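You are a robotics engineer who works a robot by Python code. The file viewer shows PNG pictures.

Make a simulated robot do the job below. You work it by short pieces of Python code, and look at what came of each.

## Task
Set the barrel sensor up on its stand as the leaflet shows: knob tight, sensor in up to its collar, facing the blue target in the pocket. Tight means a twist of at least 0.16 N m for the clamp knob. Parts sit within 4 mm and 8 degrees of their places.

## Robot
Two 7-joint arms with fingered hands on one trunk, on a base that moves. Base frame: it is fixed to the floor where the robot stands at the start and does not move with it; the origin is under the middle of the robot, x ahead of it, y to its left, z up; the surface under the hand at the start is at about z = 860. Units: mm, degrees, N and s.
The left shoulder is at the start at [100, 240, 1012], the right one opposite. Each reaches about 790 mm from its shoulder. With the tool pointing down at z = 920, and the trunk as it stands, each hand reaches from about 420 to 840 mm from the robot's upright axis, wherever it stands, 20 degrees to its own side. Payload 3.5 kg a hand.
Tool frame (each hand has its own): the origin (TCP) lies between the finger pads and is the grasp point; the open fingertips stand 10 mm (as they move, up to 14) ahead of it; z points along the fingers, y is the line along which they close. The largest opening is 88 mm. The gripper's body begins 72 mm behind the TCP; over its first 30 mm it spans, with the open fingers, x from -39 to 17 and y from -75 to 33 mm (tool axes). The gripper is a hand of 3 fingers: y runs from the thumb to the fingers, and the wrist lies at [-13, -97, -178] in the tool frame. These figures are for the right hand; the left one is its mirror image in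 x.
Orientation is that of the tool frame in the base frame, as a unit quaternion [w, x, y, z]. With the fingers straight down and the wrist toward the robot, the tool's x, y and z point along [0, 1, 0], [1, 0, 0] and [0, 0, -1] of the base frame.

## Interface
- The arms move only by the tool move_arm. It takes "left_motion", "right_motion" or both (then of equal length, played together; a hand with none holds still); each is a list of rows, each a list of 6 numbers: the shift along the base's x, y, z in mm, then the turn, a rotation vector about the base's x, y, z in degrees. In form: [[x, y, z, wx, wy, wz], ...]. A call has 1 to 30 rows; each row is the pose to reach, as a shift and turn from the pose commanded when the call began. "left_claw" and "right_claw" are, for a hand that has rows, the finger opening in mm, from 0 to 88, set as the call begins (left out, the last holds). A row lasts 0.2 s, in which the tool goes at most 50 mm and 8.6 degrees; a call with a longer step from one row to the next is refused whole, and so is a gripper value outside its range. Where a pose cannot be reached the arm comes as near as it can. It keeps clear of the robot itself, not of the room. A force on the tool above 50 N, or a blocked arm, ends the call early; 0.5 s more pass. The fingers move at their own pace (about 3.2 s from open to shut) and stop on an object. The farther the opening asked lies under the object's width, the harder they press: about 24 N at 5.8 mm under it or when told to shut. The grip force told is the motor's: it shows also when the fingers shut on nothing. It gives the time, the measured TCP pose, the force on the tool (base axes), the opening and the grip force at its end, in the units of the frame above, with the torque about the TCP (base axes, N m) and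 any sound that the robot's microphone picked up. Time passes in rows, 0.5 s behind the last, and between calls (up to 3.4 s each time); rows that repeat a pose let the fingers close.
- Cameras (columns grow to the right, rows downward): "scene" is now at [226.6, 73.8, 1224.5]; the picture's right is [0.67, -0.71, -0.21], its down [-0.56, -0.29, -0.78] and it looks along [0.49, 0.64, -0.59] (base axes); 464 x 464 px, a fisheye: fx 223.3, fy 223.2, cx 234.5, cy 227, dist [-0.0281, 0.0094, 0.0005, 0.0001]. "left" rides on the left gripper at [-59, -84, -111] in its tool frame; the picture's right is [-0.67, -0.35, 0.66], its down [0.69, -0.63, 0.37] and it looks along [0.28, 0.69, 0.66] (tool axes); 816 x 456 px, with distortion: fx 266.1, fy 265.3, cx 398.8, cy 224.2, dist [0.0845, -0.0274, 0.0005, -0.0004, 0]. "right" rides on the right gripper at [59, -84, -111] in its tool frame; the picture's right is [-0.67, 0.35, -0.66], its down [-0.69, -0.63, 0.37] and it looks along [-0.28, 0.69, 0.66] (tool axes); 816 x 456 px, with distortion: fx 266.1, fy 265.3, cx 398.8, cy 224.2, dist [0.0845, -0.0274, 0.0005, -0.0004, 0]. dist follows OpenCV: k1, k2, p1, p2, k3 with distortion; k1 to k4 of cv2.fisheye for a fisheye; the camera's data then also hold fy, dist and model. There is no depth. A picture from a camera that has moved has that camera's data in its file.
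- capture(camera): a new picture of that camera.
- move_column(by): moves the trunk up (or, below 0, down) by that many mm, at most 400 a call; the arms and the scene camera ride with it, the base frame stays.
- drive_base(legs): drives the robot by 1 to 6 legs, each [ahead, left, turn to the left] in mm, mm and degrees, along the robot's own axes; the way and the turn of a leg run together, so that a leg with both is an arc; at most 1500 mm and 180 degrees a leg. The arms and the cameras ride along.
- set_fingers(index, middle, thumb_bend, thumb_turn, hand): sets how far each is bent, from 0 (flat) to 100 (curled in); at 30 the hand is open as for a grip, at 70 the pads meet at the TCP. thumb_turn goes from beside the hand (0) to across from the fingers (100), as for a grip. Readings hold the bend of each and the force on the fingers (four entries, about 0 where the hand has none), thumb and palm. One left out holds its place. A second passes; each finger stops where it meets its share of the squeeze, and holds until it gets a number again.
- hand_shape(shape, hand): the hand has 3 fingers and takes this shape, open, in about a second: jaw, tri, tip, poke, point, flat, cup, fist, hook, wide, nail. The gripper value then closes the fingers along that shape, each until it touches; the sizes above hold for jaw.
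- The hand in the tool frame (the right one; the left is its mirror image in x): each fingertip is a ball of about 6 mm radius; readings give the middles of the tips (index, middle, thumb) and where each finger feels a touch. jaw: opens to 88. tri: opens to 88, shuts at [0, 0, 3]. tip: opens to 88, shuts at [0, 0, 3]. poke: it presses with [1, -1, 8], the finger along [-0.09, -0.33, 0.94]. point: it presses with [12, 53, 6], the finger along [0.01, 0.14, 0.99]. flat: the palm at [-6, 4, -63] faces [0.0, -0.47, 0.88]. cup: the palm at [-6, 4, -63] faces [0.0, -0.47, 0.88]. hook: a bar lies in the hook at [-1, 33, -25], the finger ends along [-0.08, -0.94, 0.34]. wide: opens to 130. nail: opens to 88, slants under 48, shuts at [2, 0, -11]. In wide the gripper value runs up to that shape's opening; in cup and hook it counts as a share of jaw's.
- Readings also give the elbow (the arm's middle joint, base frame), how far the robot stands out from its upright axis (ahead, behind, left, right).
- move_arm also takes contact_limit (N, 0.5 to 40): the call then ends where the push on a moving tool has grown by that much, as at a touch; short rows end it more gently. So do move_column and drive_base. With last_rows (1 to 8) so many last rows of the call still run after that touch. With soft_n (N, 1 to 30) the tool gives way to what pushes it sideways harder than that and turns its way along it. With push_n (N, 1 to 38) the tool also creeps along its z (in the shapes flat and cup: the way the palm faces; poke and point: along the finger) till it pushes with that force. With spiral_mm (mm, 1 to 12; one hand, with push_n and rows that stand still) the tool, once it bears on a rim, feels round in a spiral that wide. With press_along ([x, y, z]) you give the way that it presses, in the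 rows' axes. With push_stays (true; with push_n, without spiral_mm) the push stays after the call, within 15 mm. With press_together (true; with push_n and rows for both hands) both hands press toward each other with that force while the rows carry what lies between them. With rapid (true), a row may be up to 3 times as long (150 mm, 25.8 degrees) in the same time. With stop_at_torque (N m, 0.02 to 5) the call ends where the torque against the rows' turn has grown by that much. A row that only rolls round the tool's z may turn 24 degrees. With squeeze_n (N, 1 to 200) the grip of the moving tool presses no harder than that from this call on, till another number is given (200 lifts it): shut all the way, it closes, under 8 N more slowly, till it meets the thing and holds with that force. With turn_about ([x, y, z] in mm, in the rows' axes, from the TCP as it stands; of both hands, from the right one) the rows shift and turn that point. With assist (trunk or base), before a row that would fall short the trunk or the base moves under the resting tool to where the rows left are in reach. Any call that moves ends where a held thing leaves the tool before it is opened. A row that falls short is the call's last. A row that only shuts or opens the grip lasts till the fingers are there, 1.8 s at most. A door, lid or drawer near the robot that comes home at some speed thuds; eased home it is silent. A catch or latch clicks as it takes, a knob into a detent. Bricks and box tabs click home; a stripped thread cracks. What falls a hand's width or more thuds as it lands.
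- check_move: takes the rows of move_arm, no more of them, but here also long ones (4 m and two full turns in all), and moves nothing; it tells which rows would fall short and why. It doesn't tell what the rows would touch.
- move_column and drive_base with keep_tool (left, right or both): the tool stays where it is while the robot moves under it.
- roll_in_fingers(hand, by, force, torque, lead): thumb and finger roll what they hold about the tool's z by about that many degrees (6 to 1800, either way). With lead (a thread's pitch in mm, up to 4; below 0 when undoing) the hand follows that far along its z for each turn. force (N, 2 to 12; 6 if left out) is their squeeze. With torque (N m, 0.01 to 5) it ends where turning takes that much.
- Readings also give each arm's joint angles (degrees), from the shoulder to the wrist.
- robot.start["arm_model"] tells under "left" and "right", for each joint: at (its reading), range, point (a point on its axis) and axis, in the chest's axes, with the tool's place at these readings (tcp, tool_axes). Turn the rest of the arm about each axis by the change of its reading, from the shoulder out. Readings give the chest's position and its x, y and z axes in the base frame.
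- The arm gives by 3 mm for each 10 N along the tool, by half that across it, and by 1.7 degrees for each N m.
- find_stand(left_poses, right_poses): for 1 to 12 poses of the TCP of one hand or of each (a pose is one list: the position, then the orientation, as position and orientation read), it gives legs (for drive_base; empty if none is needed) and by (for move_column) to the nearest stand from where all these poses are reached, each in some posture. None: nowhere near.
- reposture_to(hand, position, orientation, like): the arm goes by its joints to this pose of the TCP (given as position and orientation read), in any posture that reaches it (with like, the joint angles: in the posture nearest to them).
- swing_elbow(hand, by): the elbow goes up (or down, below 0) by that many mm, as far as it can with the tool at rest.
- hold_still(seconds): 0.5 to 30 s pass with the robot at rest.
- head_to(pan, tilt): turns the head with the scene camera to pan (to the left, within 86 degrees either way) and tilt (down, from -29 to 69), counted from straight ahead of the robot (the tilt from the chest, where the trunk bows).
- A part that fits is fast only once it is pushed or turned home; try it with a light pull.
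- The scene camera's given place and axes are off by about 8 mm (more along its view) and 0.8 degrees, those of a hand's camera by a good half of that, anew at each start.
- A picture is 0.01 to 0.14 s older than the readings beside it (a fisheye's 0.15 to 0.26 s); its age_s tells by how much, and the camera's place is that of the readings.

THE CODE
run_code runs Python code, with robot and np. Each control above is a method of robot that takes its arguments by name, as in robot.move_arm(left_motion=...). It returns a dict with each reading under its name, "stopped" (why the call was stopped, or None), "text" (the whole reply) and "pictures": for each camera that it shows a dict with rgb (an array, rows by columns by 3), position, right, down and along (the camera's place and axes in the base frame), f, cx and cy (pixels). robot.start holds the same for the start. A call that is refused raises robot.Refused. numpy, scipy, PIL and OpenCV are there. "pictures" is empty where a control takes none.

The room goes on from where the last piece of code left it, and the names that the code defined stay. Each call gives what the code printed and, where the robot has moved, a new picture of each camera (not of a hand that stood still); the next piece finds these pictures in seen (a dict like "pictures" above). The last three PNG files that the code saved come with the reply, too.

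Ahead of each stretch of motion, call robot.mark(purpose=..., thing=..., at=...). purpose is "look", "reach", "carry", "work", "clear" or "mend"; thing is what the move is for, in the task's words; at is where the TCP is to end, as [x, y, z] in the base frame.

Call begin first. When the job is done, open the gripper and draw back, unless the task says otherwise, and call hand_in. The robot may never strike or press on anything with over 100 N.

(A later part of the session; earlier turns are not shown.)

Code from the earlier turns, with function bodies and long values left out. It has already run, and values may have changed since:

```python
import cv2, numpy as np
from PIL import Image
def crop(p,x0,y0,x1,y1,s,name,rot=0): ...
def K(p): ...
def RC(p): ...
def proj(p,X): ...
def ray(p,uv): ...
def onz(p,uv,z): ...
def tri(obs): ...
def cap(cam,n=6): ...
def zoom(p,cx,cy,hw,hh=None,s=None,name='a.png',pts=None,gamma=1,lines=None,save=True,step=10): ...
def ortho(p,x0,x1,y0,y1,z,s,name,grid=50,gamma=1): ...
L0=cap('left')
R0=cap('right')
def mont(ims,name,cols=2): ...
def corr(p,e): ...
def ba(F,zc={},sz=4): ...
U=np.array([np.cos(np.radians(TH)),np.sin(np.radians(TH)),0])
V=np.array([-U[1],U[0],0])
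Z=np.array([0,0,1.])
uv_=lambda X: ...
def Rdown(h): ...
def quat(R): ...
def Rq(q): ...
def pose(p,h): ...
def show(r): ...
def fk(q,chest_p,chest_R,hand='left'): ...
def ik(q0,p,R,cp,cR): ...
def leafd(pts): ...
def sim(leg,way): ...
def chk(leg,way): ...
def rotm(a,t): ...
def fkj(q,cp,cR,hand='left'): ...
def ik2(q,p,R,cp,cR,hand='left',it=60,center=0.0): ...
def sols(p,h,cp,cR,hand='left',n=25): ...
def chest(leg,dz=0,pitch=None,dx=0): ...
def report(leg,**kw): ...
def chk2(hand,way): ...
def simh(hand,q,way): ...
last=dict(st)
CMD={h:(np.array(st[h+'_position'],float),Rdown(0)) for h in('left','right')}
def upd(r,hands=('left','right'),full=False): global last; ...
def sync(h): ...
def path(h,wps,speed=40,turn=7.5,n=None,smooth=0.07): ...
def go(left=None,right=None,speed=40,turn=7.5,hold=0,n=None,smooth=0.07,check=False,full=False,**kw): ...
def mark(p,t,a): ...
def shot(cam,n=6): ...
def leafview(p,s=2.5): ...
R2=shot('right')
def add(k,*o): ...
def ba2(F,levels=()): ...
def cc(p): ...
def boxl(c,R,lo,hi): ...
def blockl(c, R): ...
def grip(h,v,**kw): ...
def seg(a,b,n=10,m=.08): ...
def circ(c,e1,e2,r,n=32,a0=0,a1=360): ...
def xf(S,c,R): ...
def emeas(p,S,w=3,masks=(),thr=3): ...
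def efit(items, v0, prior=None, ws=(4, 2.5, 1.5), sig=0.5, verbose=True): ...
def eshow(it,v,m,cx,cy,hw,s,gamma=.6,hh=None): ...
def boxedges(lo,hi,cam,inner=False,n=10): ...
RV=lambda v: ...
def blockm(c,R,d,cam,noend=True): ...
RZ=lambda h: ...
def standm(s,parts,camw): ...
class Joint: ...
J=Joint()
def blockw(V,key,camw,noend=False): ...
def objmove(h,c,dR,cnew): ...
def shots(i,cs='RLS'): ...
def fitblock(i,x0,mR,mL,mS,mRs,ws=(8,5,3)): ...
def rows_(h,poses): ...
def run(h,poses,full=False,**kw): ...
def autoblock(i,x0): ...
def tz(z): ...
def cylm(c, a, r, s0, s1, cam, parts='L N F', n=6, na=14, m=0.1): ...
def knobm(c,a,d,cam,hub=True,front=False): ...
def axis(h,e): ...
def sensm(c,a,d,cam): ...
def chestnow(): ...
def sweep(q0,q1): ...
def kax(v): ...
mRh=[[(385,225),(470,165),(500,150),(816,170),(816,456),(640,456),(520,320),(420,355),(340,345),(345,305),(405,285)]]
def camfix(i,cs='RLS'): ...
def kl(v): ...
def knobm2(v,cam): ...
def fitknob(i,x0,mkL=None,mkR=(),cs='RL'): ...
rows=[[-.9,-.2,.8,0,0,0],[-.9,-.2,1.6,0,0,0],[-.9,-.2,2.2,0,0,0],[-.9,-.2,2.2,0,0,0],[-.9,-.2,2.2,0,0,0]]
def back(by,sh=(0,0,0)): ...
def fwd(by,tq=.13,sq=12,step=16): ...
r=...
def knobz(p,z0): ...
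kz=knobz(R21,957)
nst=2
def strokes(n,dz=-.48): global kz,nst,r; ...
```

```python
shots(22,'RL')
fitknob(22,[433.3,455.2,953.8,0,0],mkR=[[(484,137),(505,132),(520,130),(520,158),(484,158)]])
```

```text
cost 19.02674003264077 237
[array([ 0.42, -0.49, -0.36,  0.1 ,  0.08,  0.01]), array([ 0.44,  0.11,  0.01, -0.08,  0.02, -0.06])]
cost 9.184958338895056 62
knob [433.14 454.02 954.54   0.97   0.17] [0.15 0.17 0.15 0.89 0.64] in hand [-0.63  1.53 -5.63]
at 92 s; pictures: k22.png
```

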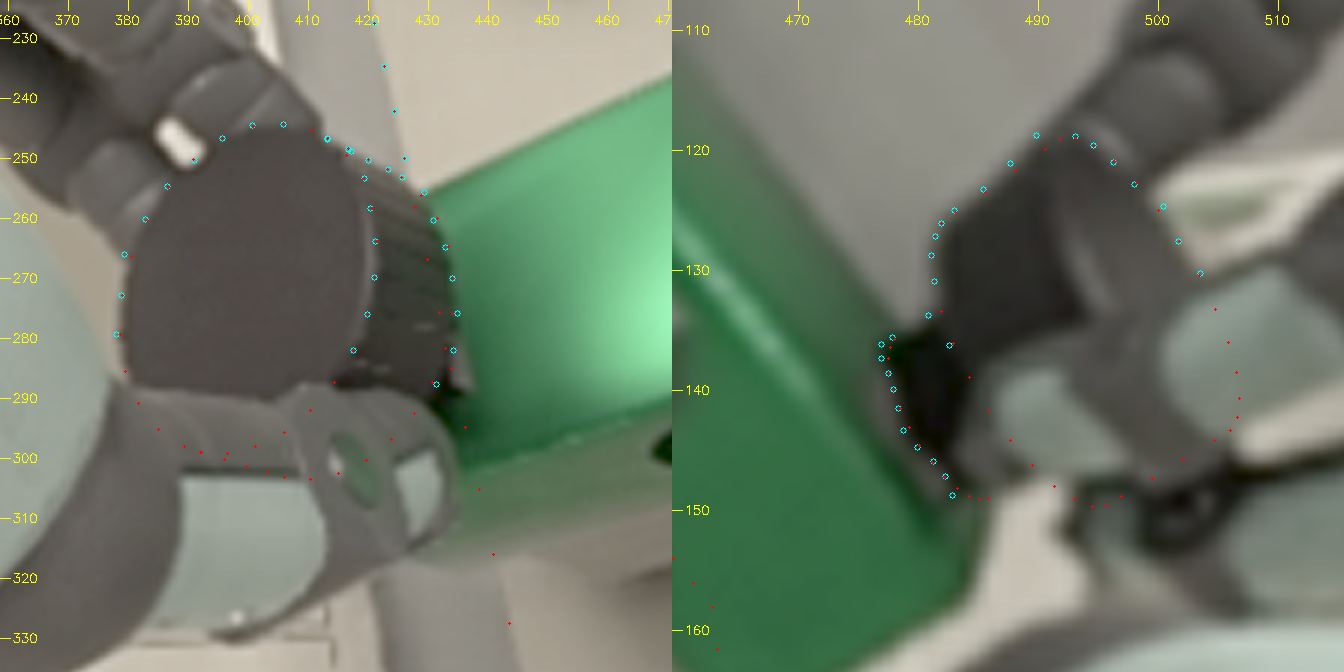

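```python
def knobz(p,z0):
    q=dict(J.pic(R22));q['rgb']=p['rgb']
    it=[(lambda x:q,lambda x:knobm2(np.r_[x[:3],0,0],q['position'])[:-14],[[(482,135),(505,130),(520,130),(520,158),(482,158)]])]
    x,M=efit(it,[433,455,z0],prior=lambda x:(x[:2]-[433,454.5])/[.5,.1],ws=(2,1.5),verbose=False);return x[2]
kz=knobz(R22,954.5);print(kz)
strokes(4,-.35)
```

```text
954.538894772934
7 98.3 None [432.1, 453.6, 948.4] [-0.9, 1.4, -0.2] [0.01, 0.01, 0.05] 23.0 knob top 953.98
8 104.8 None [433.5, 454.7, 950.1] [-2.0, 1.3, 0.1] [0.03, 0.04, -0.01] 22.1 knob top 953.70
9 111.7 None [432.7, 455.1, 948.6] [0.4, 0.5, 0.4] [0.04, 0.01, 0.03] 22.2 knob top 953.19
10 118.7 None [433.2, 455.5, 948.0] [1.6, 0.9, 0.0] [0.04, -0.04, 0.06] 20.0 knob top 952.74
at 119 s; pictures: scene
```

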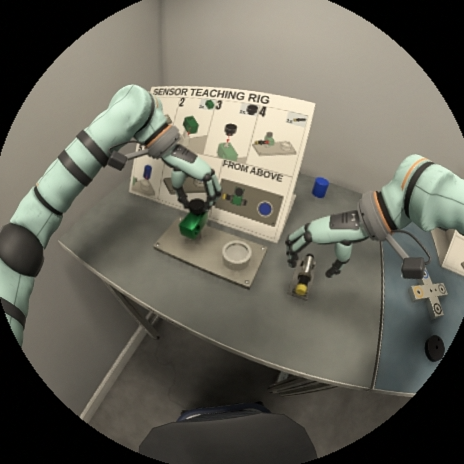

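```python
strokes(5,-.42)
shots(23,'RL')
mont([zoom(L23,425,280,56,s=6,save=False,gamma=.5),zoom(R23,486,136,28,s=12,save=False,gamma=.6)],'k23.png')
```

```text
11 125.0 None [433.3, 454.4, 948.2] [0.8, -2.3, -0.4] [-0.01, -0.03, 0.07] 23.7 knob top 952.40
12 130.7 stopped in row 4 (left hand): the torque grew by the amount asked; the commanded pose is now the measured one [433.0, 456.1, 949.2] [-1.1, 4.0, 0.0] [0.05, 0.01, 0.21] 20.1 knob top 952.62
t: 130.7
left_position: [433.0, 456.1, 949.2]
left_orientation: [-0.004, 0.345, 0.938, 0.002]
left_force: [-1.1, 4.0, 0.0]
left_torque: [0.05, 0.01, 0.21]
left_opening: 20.1
left_grip_force: 12.1
left_shape: jaw
left_bend: [59.0, 62.0, 59.0, 100.0]
left_finger forces: [9.9, 5.3, 0.0, 0.1, 10.7, 0.0]
left_fingertips: [[-3.9, 17.0, 3.7], [9.2, 15.4, 3.4], [-2.3, -19.6, 2.5]]
left_touch: [[-4.3, 14.4, 4.0], [6.7, 12.9, 2.8], [-1.8, -15.5, 2.2]]
left_joint angles: [118.7, 40.9, -75.3, 97.6, 101.9, -104.8, 116.0]
left_elbow: [103.1, 517.9, 1114.9]
right_position: [464.5, 228.7, 935.2]
right_orientation: [-0.002, -0.145, 0.989, -0.001]
right_force: [-0.3, -0.4, 0.0]
right_torque: [0.02, 0.01, -0.01]
right_opening: 49.1
right_grip_force: 0.2
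right_shape: jaw
right_bend: [48.0, 48.0, 48.0, 100.0]
right_finger forces: [0.0, 0.1, 0.0, 0.1, 0.1, 0.1]
right_fingertips: [[5.1, 30.0, 4.1], [-9.6, 29.9, 3.8], [0.3, -30.9, 3.6]]
right_joint angles: [121.8, 101.1, -89.4, 137.8, 122.2, -55.9, 20.2]
right_elbow: [576.3, -142.0, 1134.3]
left joints allow a turn about the tool's z of: [140.0, -70.0]
trunk travel left (down, up): [-112.0, 343.0]
robot x, y, heading: [55.6, 20.8, 50.0]
stands out: [624.0, 264.0, 331.0, 577.0]
chest position: [95.4, 71.4, 1022.6]
chest axes: [[0.6095, 0.7305, -0.3079], [-0.7676, 0.641, 0.0013], [0.1983, 0.2355, 0.9514]]
head pan, tilt: [-9.9, 26.9]
stopped in row 4 (left hand): the torque grew by the amount asked; the commanded pose is now the measured one
at 131 s; pictures: scene, left, k23.png
```

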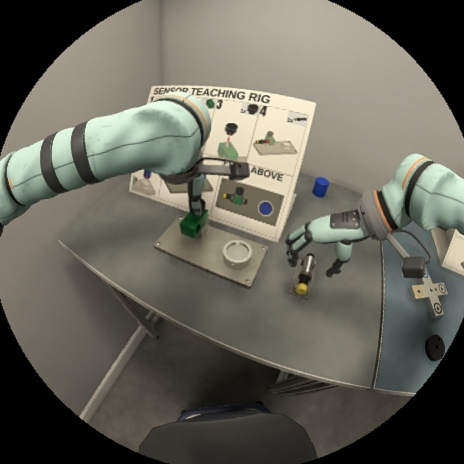

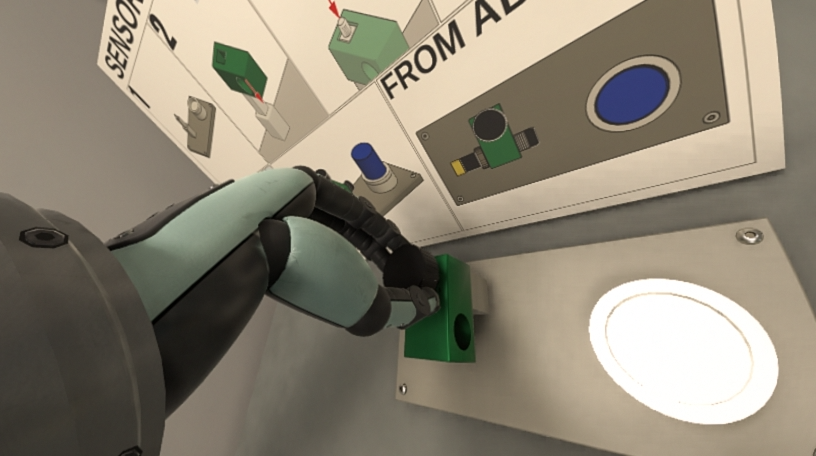

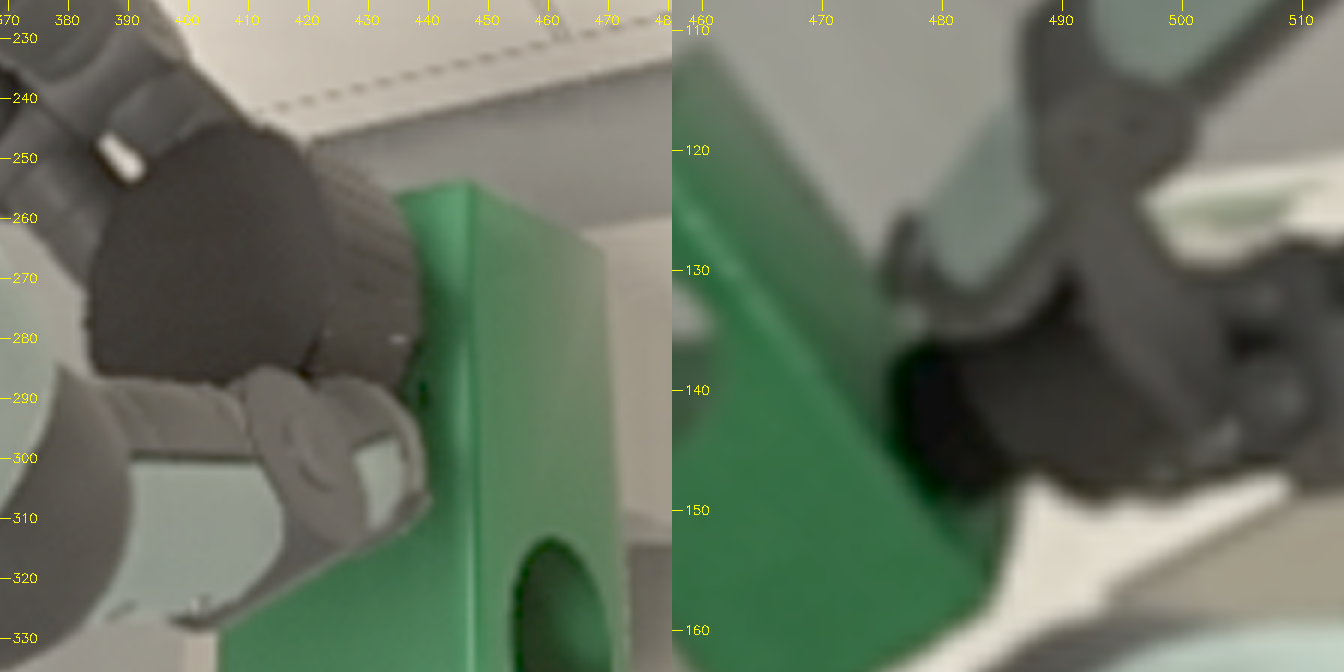

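```python
rows=[[0,.4,0,0,0,-a] for a in(1.5,3,4.5,6,7.5,9,10.5,12)]
r=upd(robot.move_arm(left_motion=rows,left_claw=0,squeeze_n=17,stop_at_torque=.06),['left']);sync('left')
shots(24,'RL');camfix(24,'RL')
J.items=[i for i in J.items if i['tag']!='bf']
mLh=[[(0,180),(300,160),(400,225),(420,243),(440,255),(443,312),(400,335),(350,342),(200,456),(0,456)]]
J.edge('bf',L24,lambda V:blockw(V,'bf',L24['position']),mLh)
J.edge('bf',R24,lambda V:blockw(V,'bf',R24['position']),mRh+[[(472,110),(520,110),(520,152),(475,152)]])
J.solve(ws=(3,1.5),free=['bf'],pts=False,tags=['bf']);print('block',J.v['bf'],J.sd)
mont([J.show(L24,430,300,70,5,gamma=.5),J.show(R24,470,140,35,10)],'k24.png')
```

```text
t 131.8 stopped stopped in row 4 (left hand): the torque grew by the amount asked; the commanded pose is now the measured one
left [433.4, 456.5, 949.2] h 47.4 z [-0.009, 0.01, -1.0] F [-1.0, 1.6, 1.0] T [0.04, -0.04, 0.23] open 19.1 grip 17.1 ff [13.3, 5.8, 0.1, 0.1, 16.8, 0.0] q [118.0, 41.0, -74.0, 98.0, 101.0, -104.0, 113.0] elbow [99.5, 519.5, 1113.7]
{'left_touch': [[-3.8, 15.0, 3.8], [6.5, 11.0, 3.6], [-2.3, -15.8, 3.1]], "left joints allow a turn about the tool's z of": [130.0, -80.0], 'stopped in row 4 (left hand)': 'the torque grew by the amount asked; the commanded pose is now the measured one'}
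cost 19.129412139124767 201
[array([ 0.63, -0.11,  0.03,  0.  ,  0.06, -0.01]), array([-0.02,  1.33,  0.35, -0.05,  0.05, -0.01])]
cost 20.99339541481758 177
block [433.17 455.4  917.29   0.56  -0.82  -0.22] {'bf': array([0.08, 0.12, 0.18, 0.38, 0.33, 0.26])}
at 132 s; pictures: scene, k24.png
```

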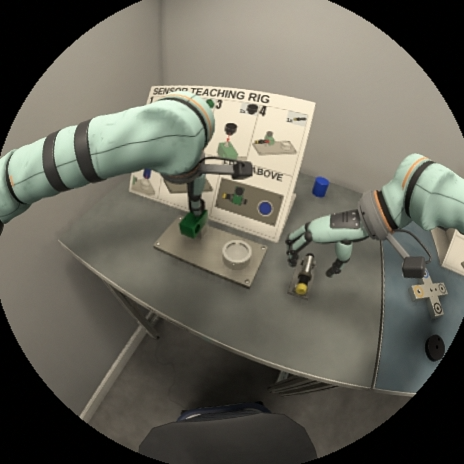

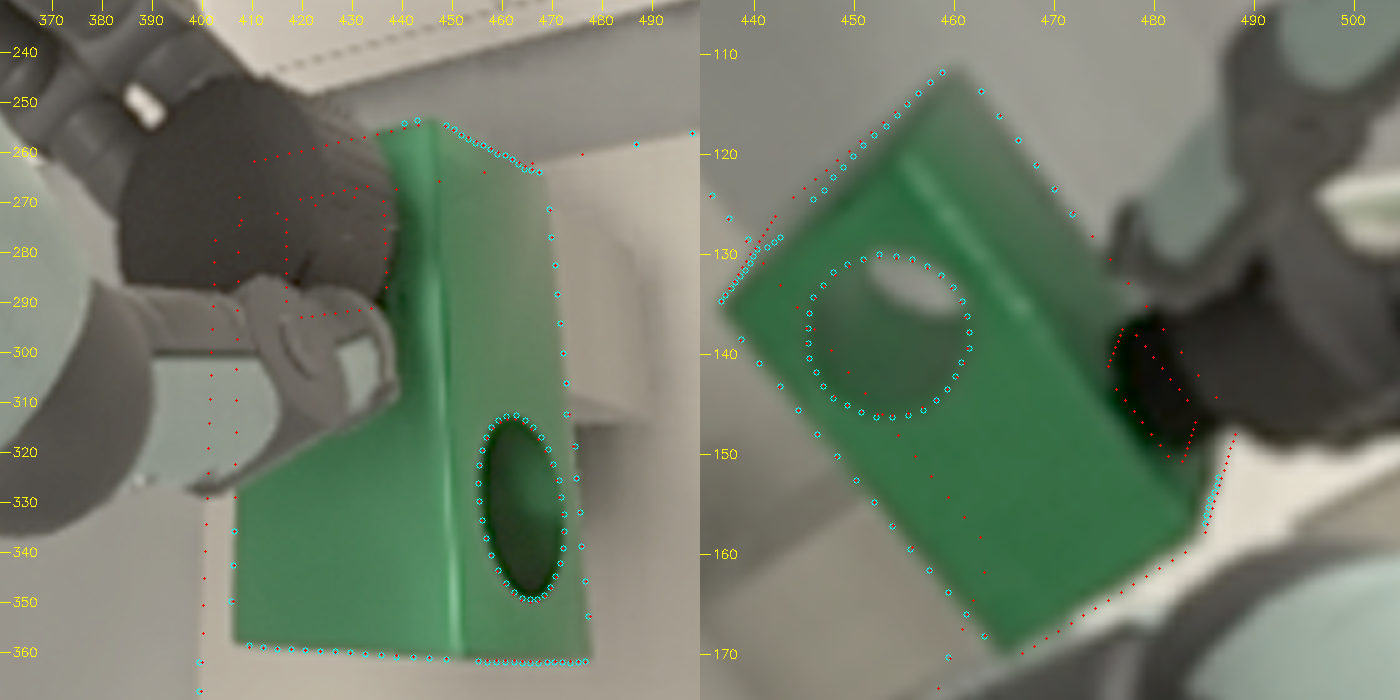

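```python
def campose(hand,p,R):
    ref={'left':L24,'right':R24}[hand];q=dict(ref);T=R@ref['R'].T
    q['position']=p+T@(ref['position']-ref['tcp'])
    for k in('right','down','along'): q[k]=T@ref[k]
    return q
bf=J.v['bf'];Rb=RV(bf[3:]*[.5,.5,1])@Rdown(106.8);bore=bf[:3]+Rb@[27.28,14.82,0];print('bore mouth',bore,uv_(bore))
cp,cR=chestnow()
for u_,v_,z_,h in [(330,520,940,0),(350,530,930,-5),(380,540,930,-10),(340,500,930,0),(400,550,930,-15)]:
    P_=u_*U+v_*V+z_*Z;q=campose('left',P_,Rdown(h));qq,e,pts=ik2(last['left_joint angles'],P_,Rdown(h),cp,cR,center=.1)
    print((u_,v_,z_,h),P_.round(),proj(q,[bore,bore+90*V]).round().tolist(),uv_(q['position']).round(),qq.round(),'elbow',uv_(pts[3]).round(),'wrist',uv_(pts[5]).round())
# cradle's rear posts
q=[J.pic(p) for p in(R2,L0,R0)]
so=J.v['s0'][:3]
print('post right top',uv_(tri([(q[0],(47.5,352.5)),(q[2],(131.5,226)),(q[1],(671,164.5))])[0]-so),'post left top',uv_(tri([(q[0],(21,306.5)),(q[1],(656.5,184))])[0]-so))
J.var('s24',J.v['s0'],[20,20,.3,10,.3])
mT=[[(340,300),(400,280),(430,250),(480,330),(420,360),(345,345)]]
J.edge('s24',R24,lambda V:sensm(V['s24'][:3],axis(*V['s24'][3:]),V['sd'],R24['position']),mT)
J.solve(ws=(4,2,1.5),free=['s24'],pts=False,tags=['s24']);print(J.v['s24'])
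mont([J.show(R24,345,310,65,7)],'s24.png',1)
```

```text
bore mouth [402.8  461.82 917.1 ] [518.52 326.6  917.1 ]
(330, 520, 940, 0) [167. 593. 940.] [[421.0, 34.0], [376.0, 110.0]] [ 232.  488. 1052.] [ 79.  99. -48. 114. 133. -68.   4.] elbow [ -45.  554. 1089.] wrist [ 241.  560. 1118.]
(350, 530, 930, -5) [183. 608. 930.] [[414.0, 30.0], [372.0, 109.0]] [ 250.  506. 1042.] [ 77.  93. -46. 107. 134. -73.  -1.] elbow [ -20.  564. 1068.] wrist [ 265.  578. 1108.]
(380, 540, 930, -10) [209. 626. 930.] [[420.0, 30.0], [380.0, 111.0]] [ 278.  525. 1042.] [ 78.  84. -42.  98. 135. -82.  -3.] elbow [  20.  572. 1044.] wrist [ 299.  595. 1108.]
(340, 500, 930, 0) [182. 577. 930.] [[410.0, 43.0], [364.0, 121.0]] [ 242.  468. 1042.] [ 80.  97. -49. 117. 128. -67.   9.] elbow [ -35.  558. 1083.] wrist [ 251.  540. 1108.]
(400, 550, 930, -15) [225. 642. 930.] [[420.0, 31.0], [385.0, 112.0]] [ 297.  544. 1042.] [ 78.  77. -40.  90. 137. -90.  -7.] elbow [  52.  573. 1026.] wrist [ 324.  612. 1108.]
post right top [-26.99 -12.28  -1.26] post left top [-27.11  11.01  -1.77]
cost 8.113532229369614 65
[478.94 235.97 886.06  16.97   0.01]
at 132 s; pictures: s24.png
```

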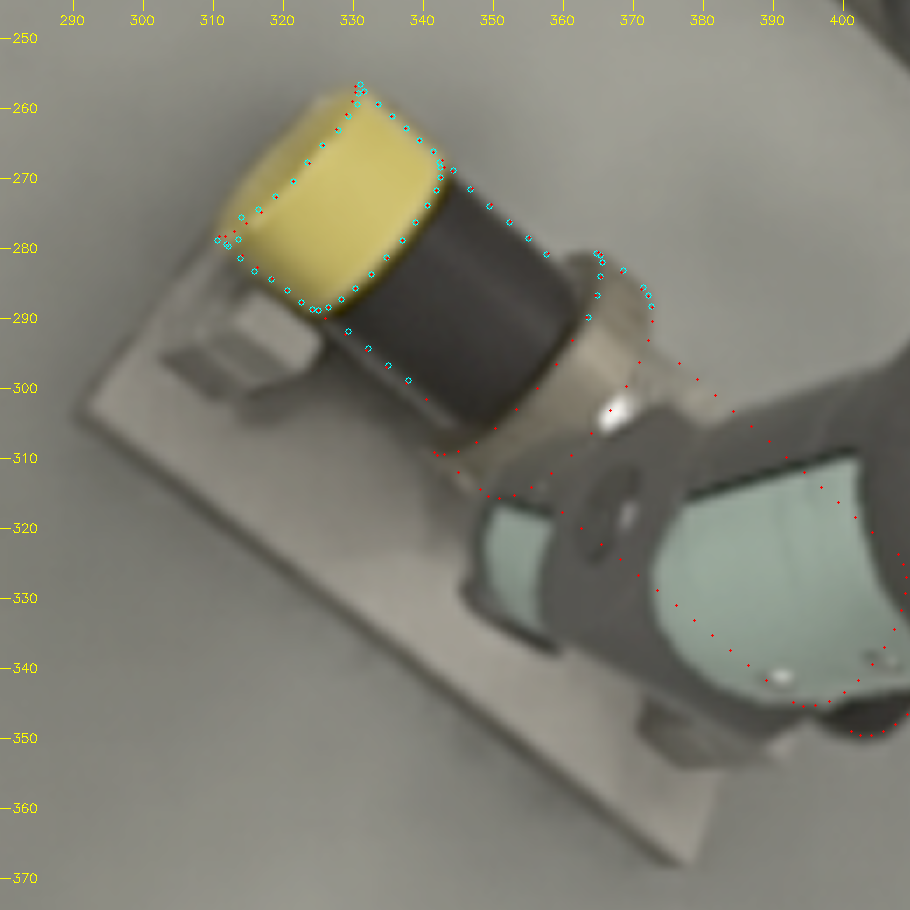

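```python
park=320*U+538*V+955*Z
mark('clear','clamp knob',park)
r=grip('left',48)
p_=CMD['left'][0]
w=[(p_+[-3,2,45],46),((330,520,990),25),(park,-5)]
if go(left=w,speed=32,smooth=.04,check=True):
    r=go(left=w,speed=32,smooth=.04)
    mark('reach','barrel sensor',(465.5,231.5,889))
    r=upd(robot.hand_shape(shape='tip',hand='right'),['right']);print(r['right_fingertips'],r['right_bend'])
    shots(25)
    Image.fromarray(R25['rgb']).save('r25.png')
```

```text
t 133.3 stopped None
left [433.3, 456.8, 949.1] h 47.0 z [-0.008, 0.007, -1.0] F [-0.1, -0.1, -0.8] T [0.02, 0.0, -0.03] open 48.7 grip 0.2 ff [0.1, 0.0, 0.1, 0.0, 0.0, 0.0] q [118.0, 41.0, -74.0, 98.0, 101.0, -104.0, 113.0] elbow [99.5, 519.5, 1113.7]
{'left_mean force': [-0.38, 0.38, -0.23], 'right_mean force': [0.16, 0.17, -0.13], "left joints allow a turn about the tool's z of": [130.0, -80.0]}
[[-4.8, 30.2, 3.1], [8.8, 30.3, 2.9], [0.0, -31.0, 2.7]]
every row is in reach
left fingertips at the last pose, as now bent (base frame): [[181.0, 600.0, 952.0], [182.0, 614.0, 952.0], [120.0, 611.0, 952.0]]
t 137.0 stopped None
left [151.0, 608.5, 954.9] h -5.4 z [0.004, -0.002, -1.0] F [0.7, -0.6, -0.4] T [0.0, 0.02, -0.03] open 49.1 grip 0.1 ff [0.1, 0.0, 0.0, 0.1, 0.1, 0.0] q [72.0, 98.0, -38.0, 108.0, 141.0, -76.0, -3.0] elbow [-208.6, 517.0, 1083.9]
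{"left joints allow a turn about the tool's z of": [40.0, -120.0]}
t 137.9 stopped None
right [463.2, 230.1, 934.9] h 106.7 z [-0.002, -0.002, -1.0] F [0.2, -1.1, 0.1] T [-0.01, 0.01, -0.03] open 80.7 grip 0.1 ff [0.0, 0.0, 0.0, 0.1, 0.0, 0.1] q [122.0, 101.0, -89.0, 138.0, 122.0, -56.0, 20.0] elbow [576.3, -142.0, 1134.3]
[[1.0, 46.4, 3.0], [-8.3, -2.7, -36.7], [0.2, -50.1, 0.4]] [31.0, 91.0, 33.0, 98.0]
at 138 s; pictures: scene, right, left, r25.png
```

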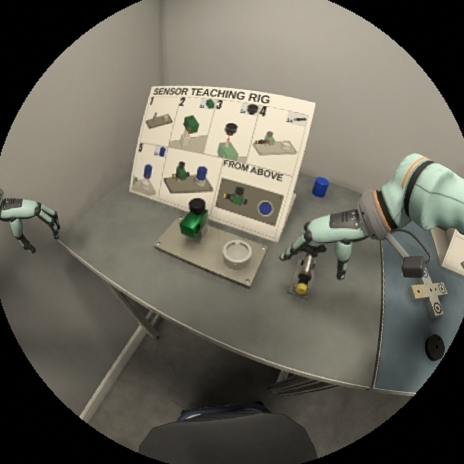

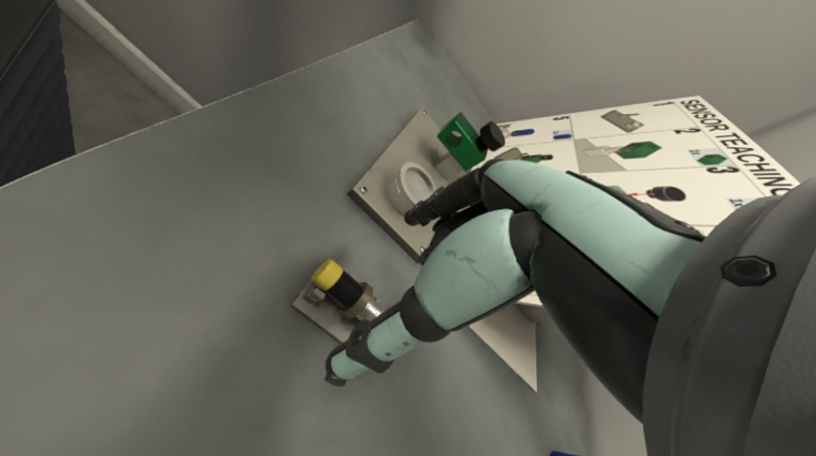

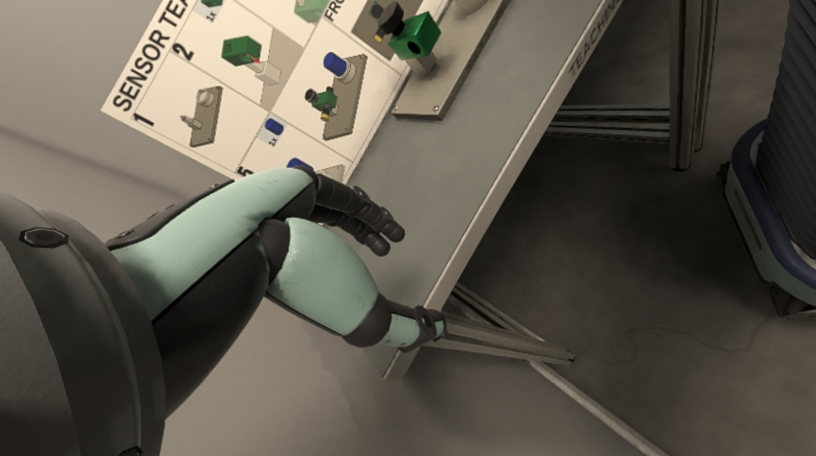

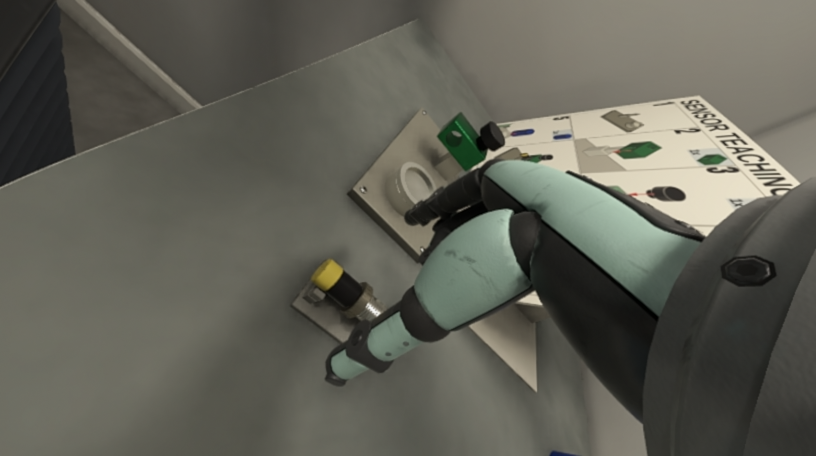

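```python
so=(J.v['s0'][:3]+J.v['s24'][:3])/2
sg=so-14.6*U;sg[2]=888
mark('reach','barrel sensor',sg)
print(CMD['right'][0])
w=[(sg,106.8)]
if go(right=w,speed=12,check=True):
    r=go(right=w,speed=12,right_claw=36);shots(26,'R')
    J.var('s26',J.v['s0'],[20,20,.3,10,.3])
    mT=[[(350,295),(380,285),(410,285),(430,250),(480,330),(420,360),(350,335)]]
    J.edge('s26',R26,lambda V:sensm(V['s26'][:3],axis(*V['s26'][3:]),V['sd'],R26['position']),mT)
    J.solve(ws=(4,2,1.5),free=['s26'],pts=False,tags=['s26']);print(J.v['s26'],R26['R'].T@(J.v['s26'][:3]-R26['tcp']),R26['tips'],R26['R'].T@(R26['position']-R26['tcp']))
    mont([J.show(R26,385,280,65,5),zoom(J.pic(R26),385,280,65,s=5,save=False,gamma=.6,pts=R26['tcp']+R26['tips']@R26['R'].T)],'s26.png')
```

```text
[462.98 230.24 935.  ]
every row is in reach
right fingertips at the last pose, as now bent (base frame): [[451.0, 274.0, 885.0], [473.0, 229.0, 926.0], [480.0, 182.0, 887.0]]
t 139.7 stopped None
right [464.5, 229.9, 888.2] h 106.7 z [-0.002, -0.002, -1.0] F [-0.2, 0.2, -0.5] T [0.01, 0.01, -0.03] open 36.2 grip 0.1 ff [0.0, 0.1, 0.1, 0.0, 0.0, 0.0] q [114.0, 100.0, -92.0, 140.0, 110.0, -48.0, 21.0] elbow [580.7, -134.1, 1123.1]
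{"right joints allow a turn about the tool's z of": [10.0, -70.0]}
cost 10.67129288706383 71
[479.34 234.88 886.07  16.21   0.06] [-15.65   0.51   2.09] [[  0.3  23.    3.5]
 [ -7.5  -2.9 -40.1]
 [  0.3 -25.    1.8]] [  57.52  -84.7  -110.33]
at 140 s; pictures: scene, right, s26.png
```

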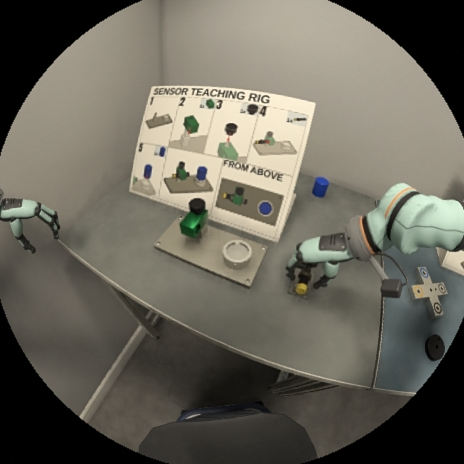

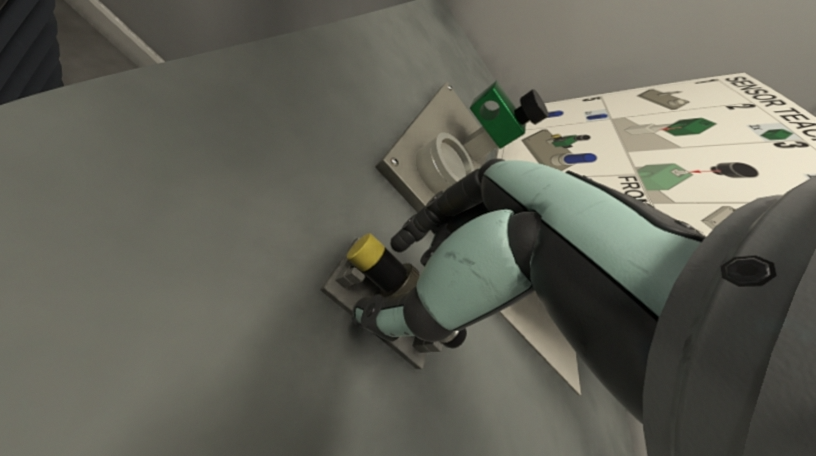

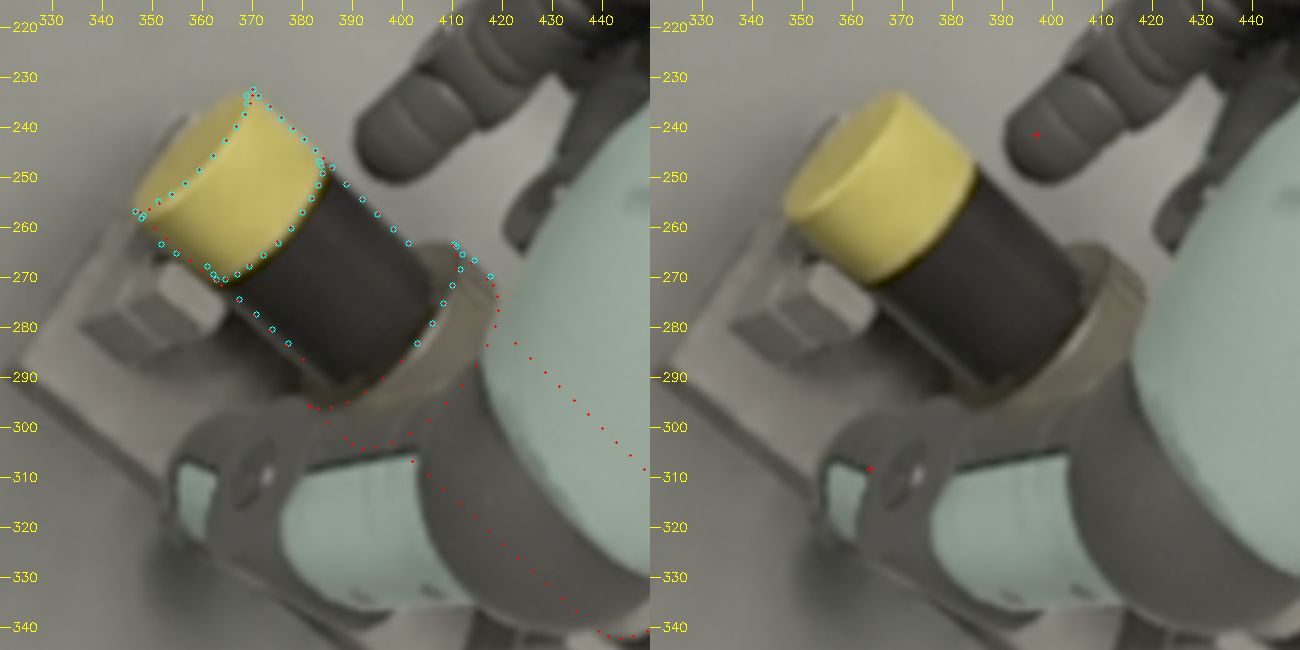

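```python
r=grip('right',0,squeeze_n=15);shots(27,'R')
mT=[[(362,280),(385,268),(412,272),(425,250),(480,250),(480,320),(440,336),(400,322),(362,305)]]
def sensm(c,a,d,cam):
    rb,lb,ln,rn,rc,lc,rr,lr,ry,ly=d
    t=(cam-c)@a
    return np.vstack([cylm(c,a,rb,6,lb,cam,'L f1',12),cylm(c,a,rn,lb,ln,cam,'f1'),cylm(c,a,rc,-lc,0,cam,'L f1',3),cylm(c,a,rr,-lr,-lc-4,cam,'L'),cylm(c,a,ry,-ly,-lr,cam,'L f0 f1')])
def fits(i,x0,views,ws=(5,3,2,1.5),sd=(20,20,5,20,20)):
    k='s%d'%i;J.var(k,x0,sd)
    for p,mk_ in views: J.edge(k,p,lambda V,p=p:sensm(V[k][:3],axis(*V[k][3:]),V['sd'],p['position']),mk_)
    J.solve(ws=ws,free=[k],pts=False,tags=[k]);p=views[0][0];x=J.v[k]
    print(k,x,J.sd[k],'in hand',p['R'].T@(x[:3]-p['tcp']),p['R'].T@axis(*x[3:]));return x
x=fits(27,J.v['s26'],[(R27,mT)])
mont([J.show(R27,400,290,80,6)],'s27.png',1)
```

```text
t 141.6 stopped None
right [464.7, 229.7, 888.4] h 106.7 z [-0.002, -0.002, -1.0] F [1.0, -1.0, -0.1] T [0.03, 0.02, -0.01] open 13.6 grip 15.6 ff [13.4, 0.0, 0.0, 0.0, 13.9, 0.0] q [115.0, 100.0, -92.0, 140.0, 110.0, -48.0, 21.0] elbow [580.7, -134.1, 1123.1]
{'left_mean force': [0.25, 0.06, -0.04], 'right_mean force': [0.17, -0.08, 0.14], 'right_touch': [[0.3, 8.8, 3.1], None, [0.4, -8.7, 2.9]], "right joints allow a turn about the tool's z of": [10.0, -70.0]}
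[[0.1, 11.8, 2.8], [-6.5, -4.2, -44.6], [0.6, -12.1, 2.1]]
cost 13.388092058632157 78
s27 [478.79 233.43 887.47  17.01  -0.9 ] [0.31 0.7  0.78 0.41 0.52] in hand [-14.57  -0.47   0.9 ] [-1.    0.01  0.01]
at 142 s; pictures: scene, right, s27.png
```

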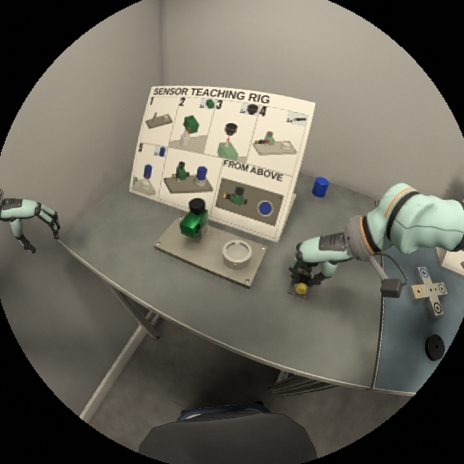

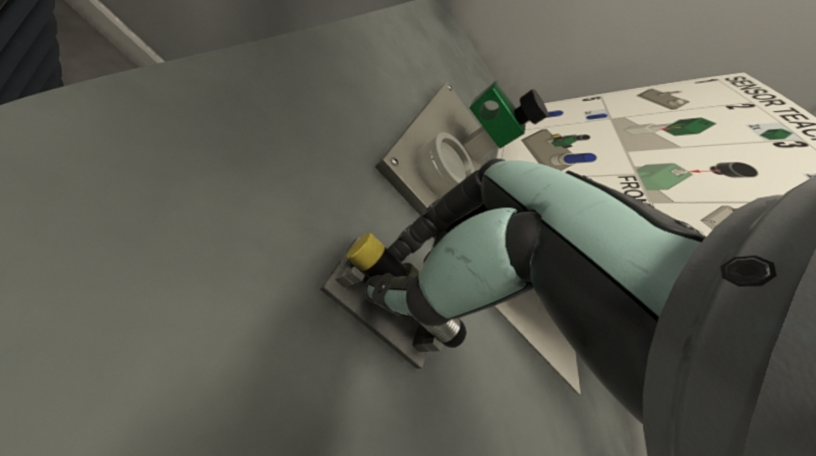

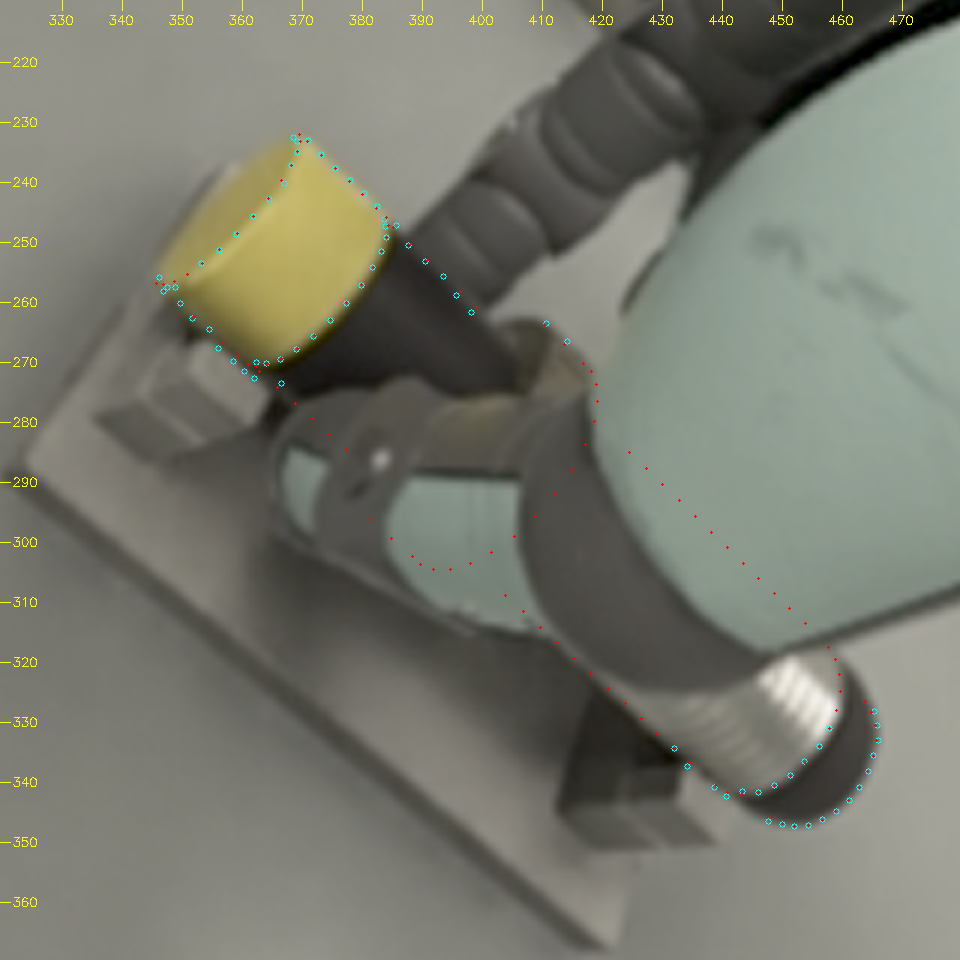

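```python
mark('carry','barrel sensor',bore+72*V+[0,0,2])
r=go(right=[(CMD['right'][0]+[0,0,18],106.8)],n=3);shots(28,'R')
x=fits(28,J.v['s27']+[0,0,18,0,0],[(R28,mT)],ws=(8,5,3,2,1.5))
mont([J.show(R28,400,290,80,6)],'s28.png',1)
```

```text
t 142.7 stopped None
right [466.0, 231.1, 905.8] h 106.6 z [-0.002, -0.002, -1.0] F [-0.1, 0.7, -1.0] T [0.02, -0.02, 0.01] open 13.6 grip 14.5 ff [13.8, 0.1, 0.0, 0.0, 13.4, 0.0] q [117.0, 100.0, -90.0, 139.0, 115.0, -51.0, 20.0] elbow [577.5, -135.5, 1125.9]
{'right_touch': [[-0.2, 9.1, 3.0], None, [0.0, -8.9, 2.9]], "right joints allow a turn about the tool's z of": [10.0, -60.0]}
cost 9.09311917328947 80
s28 [477.96 234.66 904.91  16.95  -3.44] [0.28 0.61 0.7  0.34 0.43] in hand [-12.47   0.     0.87] [-1.    0.01  0.06]
at 143 s; pictures: scene, right, s28.png
```

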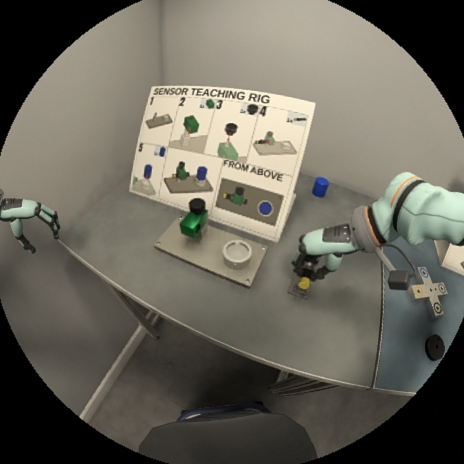

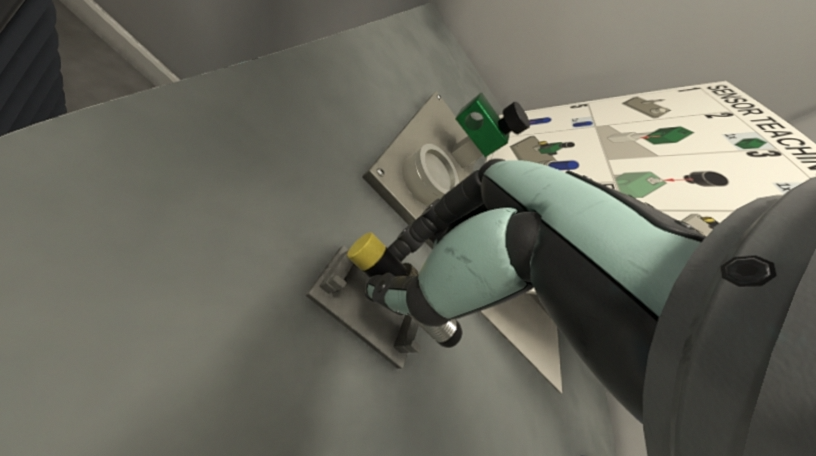

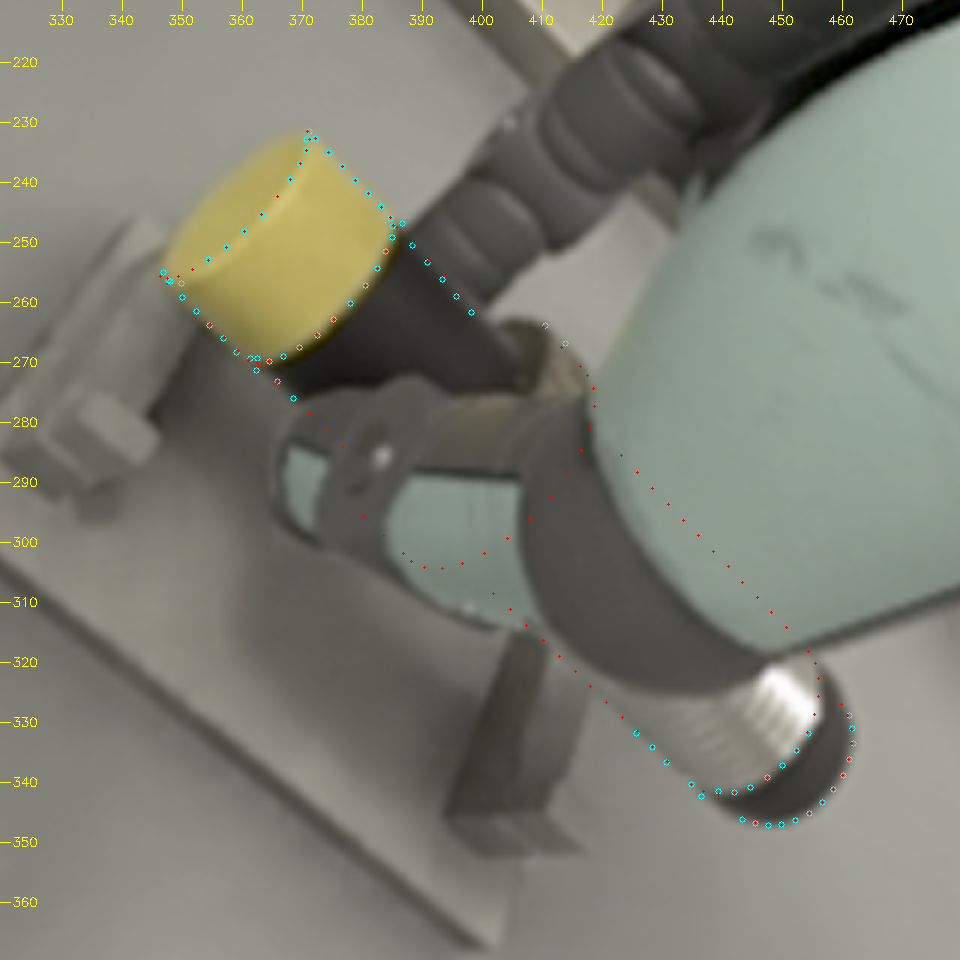

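```python
shots(29,'R')
x=fits(29,J.v['s28'],[(R29,mT)],ws=(8,5,3,2,1.5))
p=dict(r['pictures']['right']);p.update({k:R28[k] for k in('cam','tcp','R')});p['name']='R28a'
x=fits(280,J.v['s28'],[(p,mT)],ws=(8,5,3,2,1.5))
```

```text
cost 9.071750937520303 80
s29 [477.98 234.72 904.83  16.91  -3.41] [0.28 0.61 0.7  0.35 0.43] in hand [-12.52   0.06   0.94] [-1.    0.01  0.06]
Traceback (most recent call last):
  File "code63", line 4, in <module>
    p=dict(r['pictures']['right']);p.update({k:R28[k] for k in('cam','tcp','R')});p['name']='R28a'
           ~~~~~~~~~~~~~^^^^^^^^^
KeyError: 'right'
at 143 s; pictures: none, as the robot has not moved
```

```python
pre=bore+73*V;pre[2]=930
w=[(CMD['right'][0]+[-3,3,55],103),(480*U+250*V+985*Z,60),(490*U+390*V+975*Z,20),(pre+[0,0,12],16.6),(pre,16.6)]
if go(right=w,speed=26,turn=6,smooth=.05,check=True):
    r=go(right=w,speed=26,turn=6,smooth=.05,right_claw=0,squeeze_n=19);shots(30)
    mont([zoom(R30,430,310,100,s=3.5,save=False,gamma=.6),zoom(L30,395,70,50,s=7,save=False,gamma=.6),zoom(S30,180,212,35,s=10,save=False,gamma=.6)],'s30.png')
```

```text
every row is in reach
right fingertips at the last pose, as now bent (base frame): [[394.0, 534.0, 927.0], [382.0, 523.0, 979.0], [371.0, 527.0, 928.0]]
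t 147.8 stopped None
right [382.0, 531.7, 929.6] h 16.2 z [0.0, 0.0, -1.0] F [0.4, -0.1, -1.1] T [-0.01, 0.01, 0.01] open 12.9 grip 19.5 ff [18.0, 0.0, 0.0, 0.0, 17.5, 0.0] q [142.0, 16.0, -111.0, 66.0, 129.0, -96.0, 137.0] elbow [385.8, 224.9, 1180.3]
{'right_touch': [[0.0, 8.7, 4.2], None, [-0.4, -9.3, 3.1]], "right joints allow a turn about the tool's z of": [0.0, -150.0]}
at 148 s; pictures: scene, right, s30.png
```

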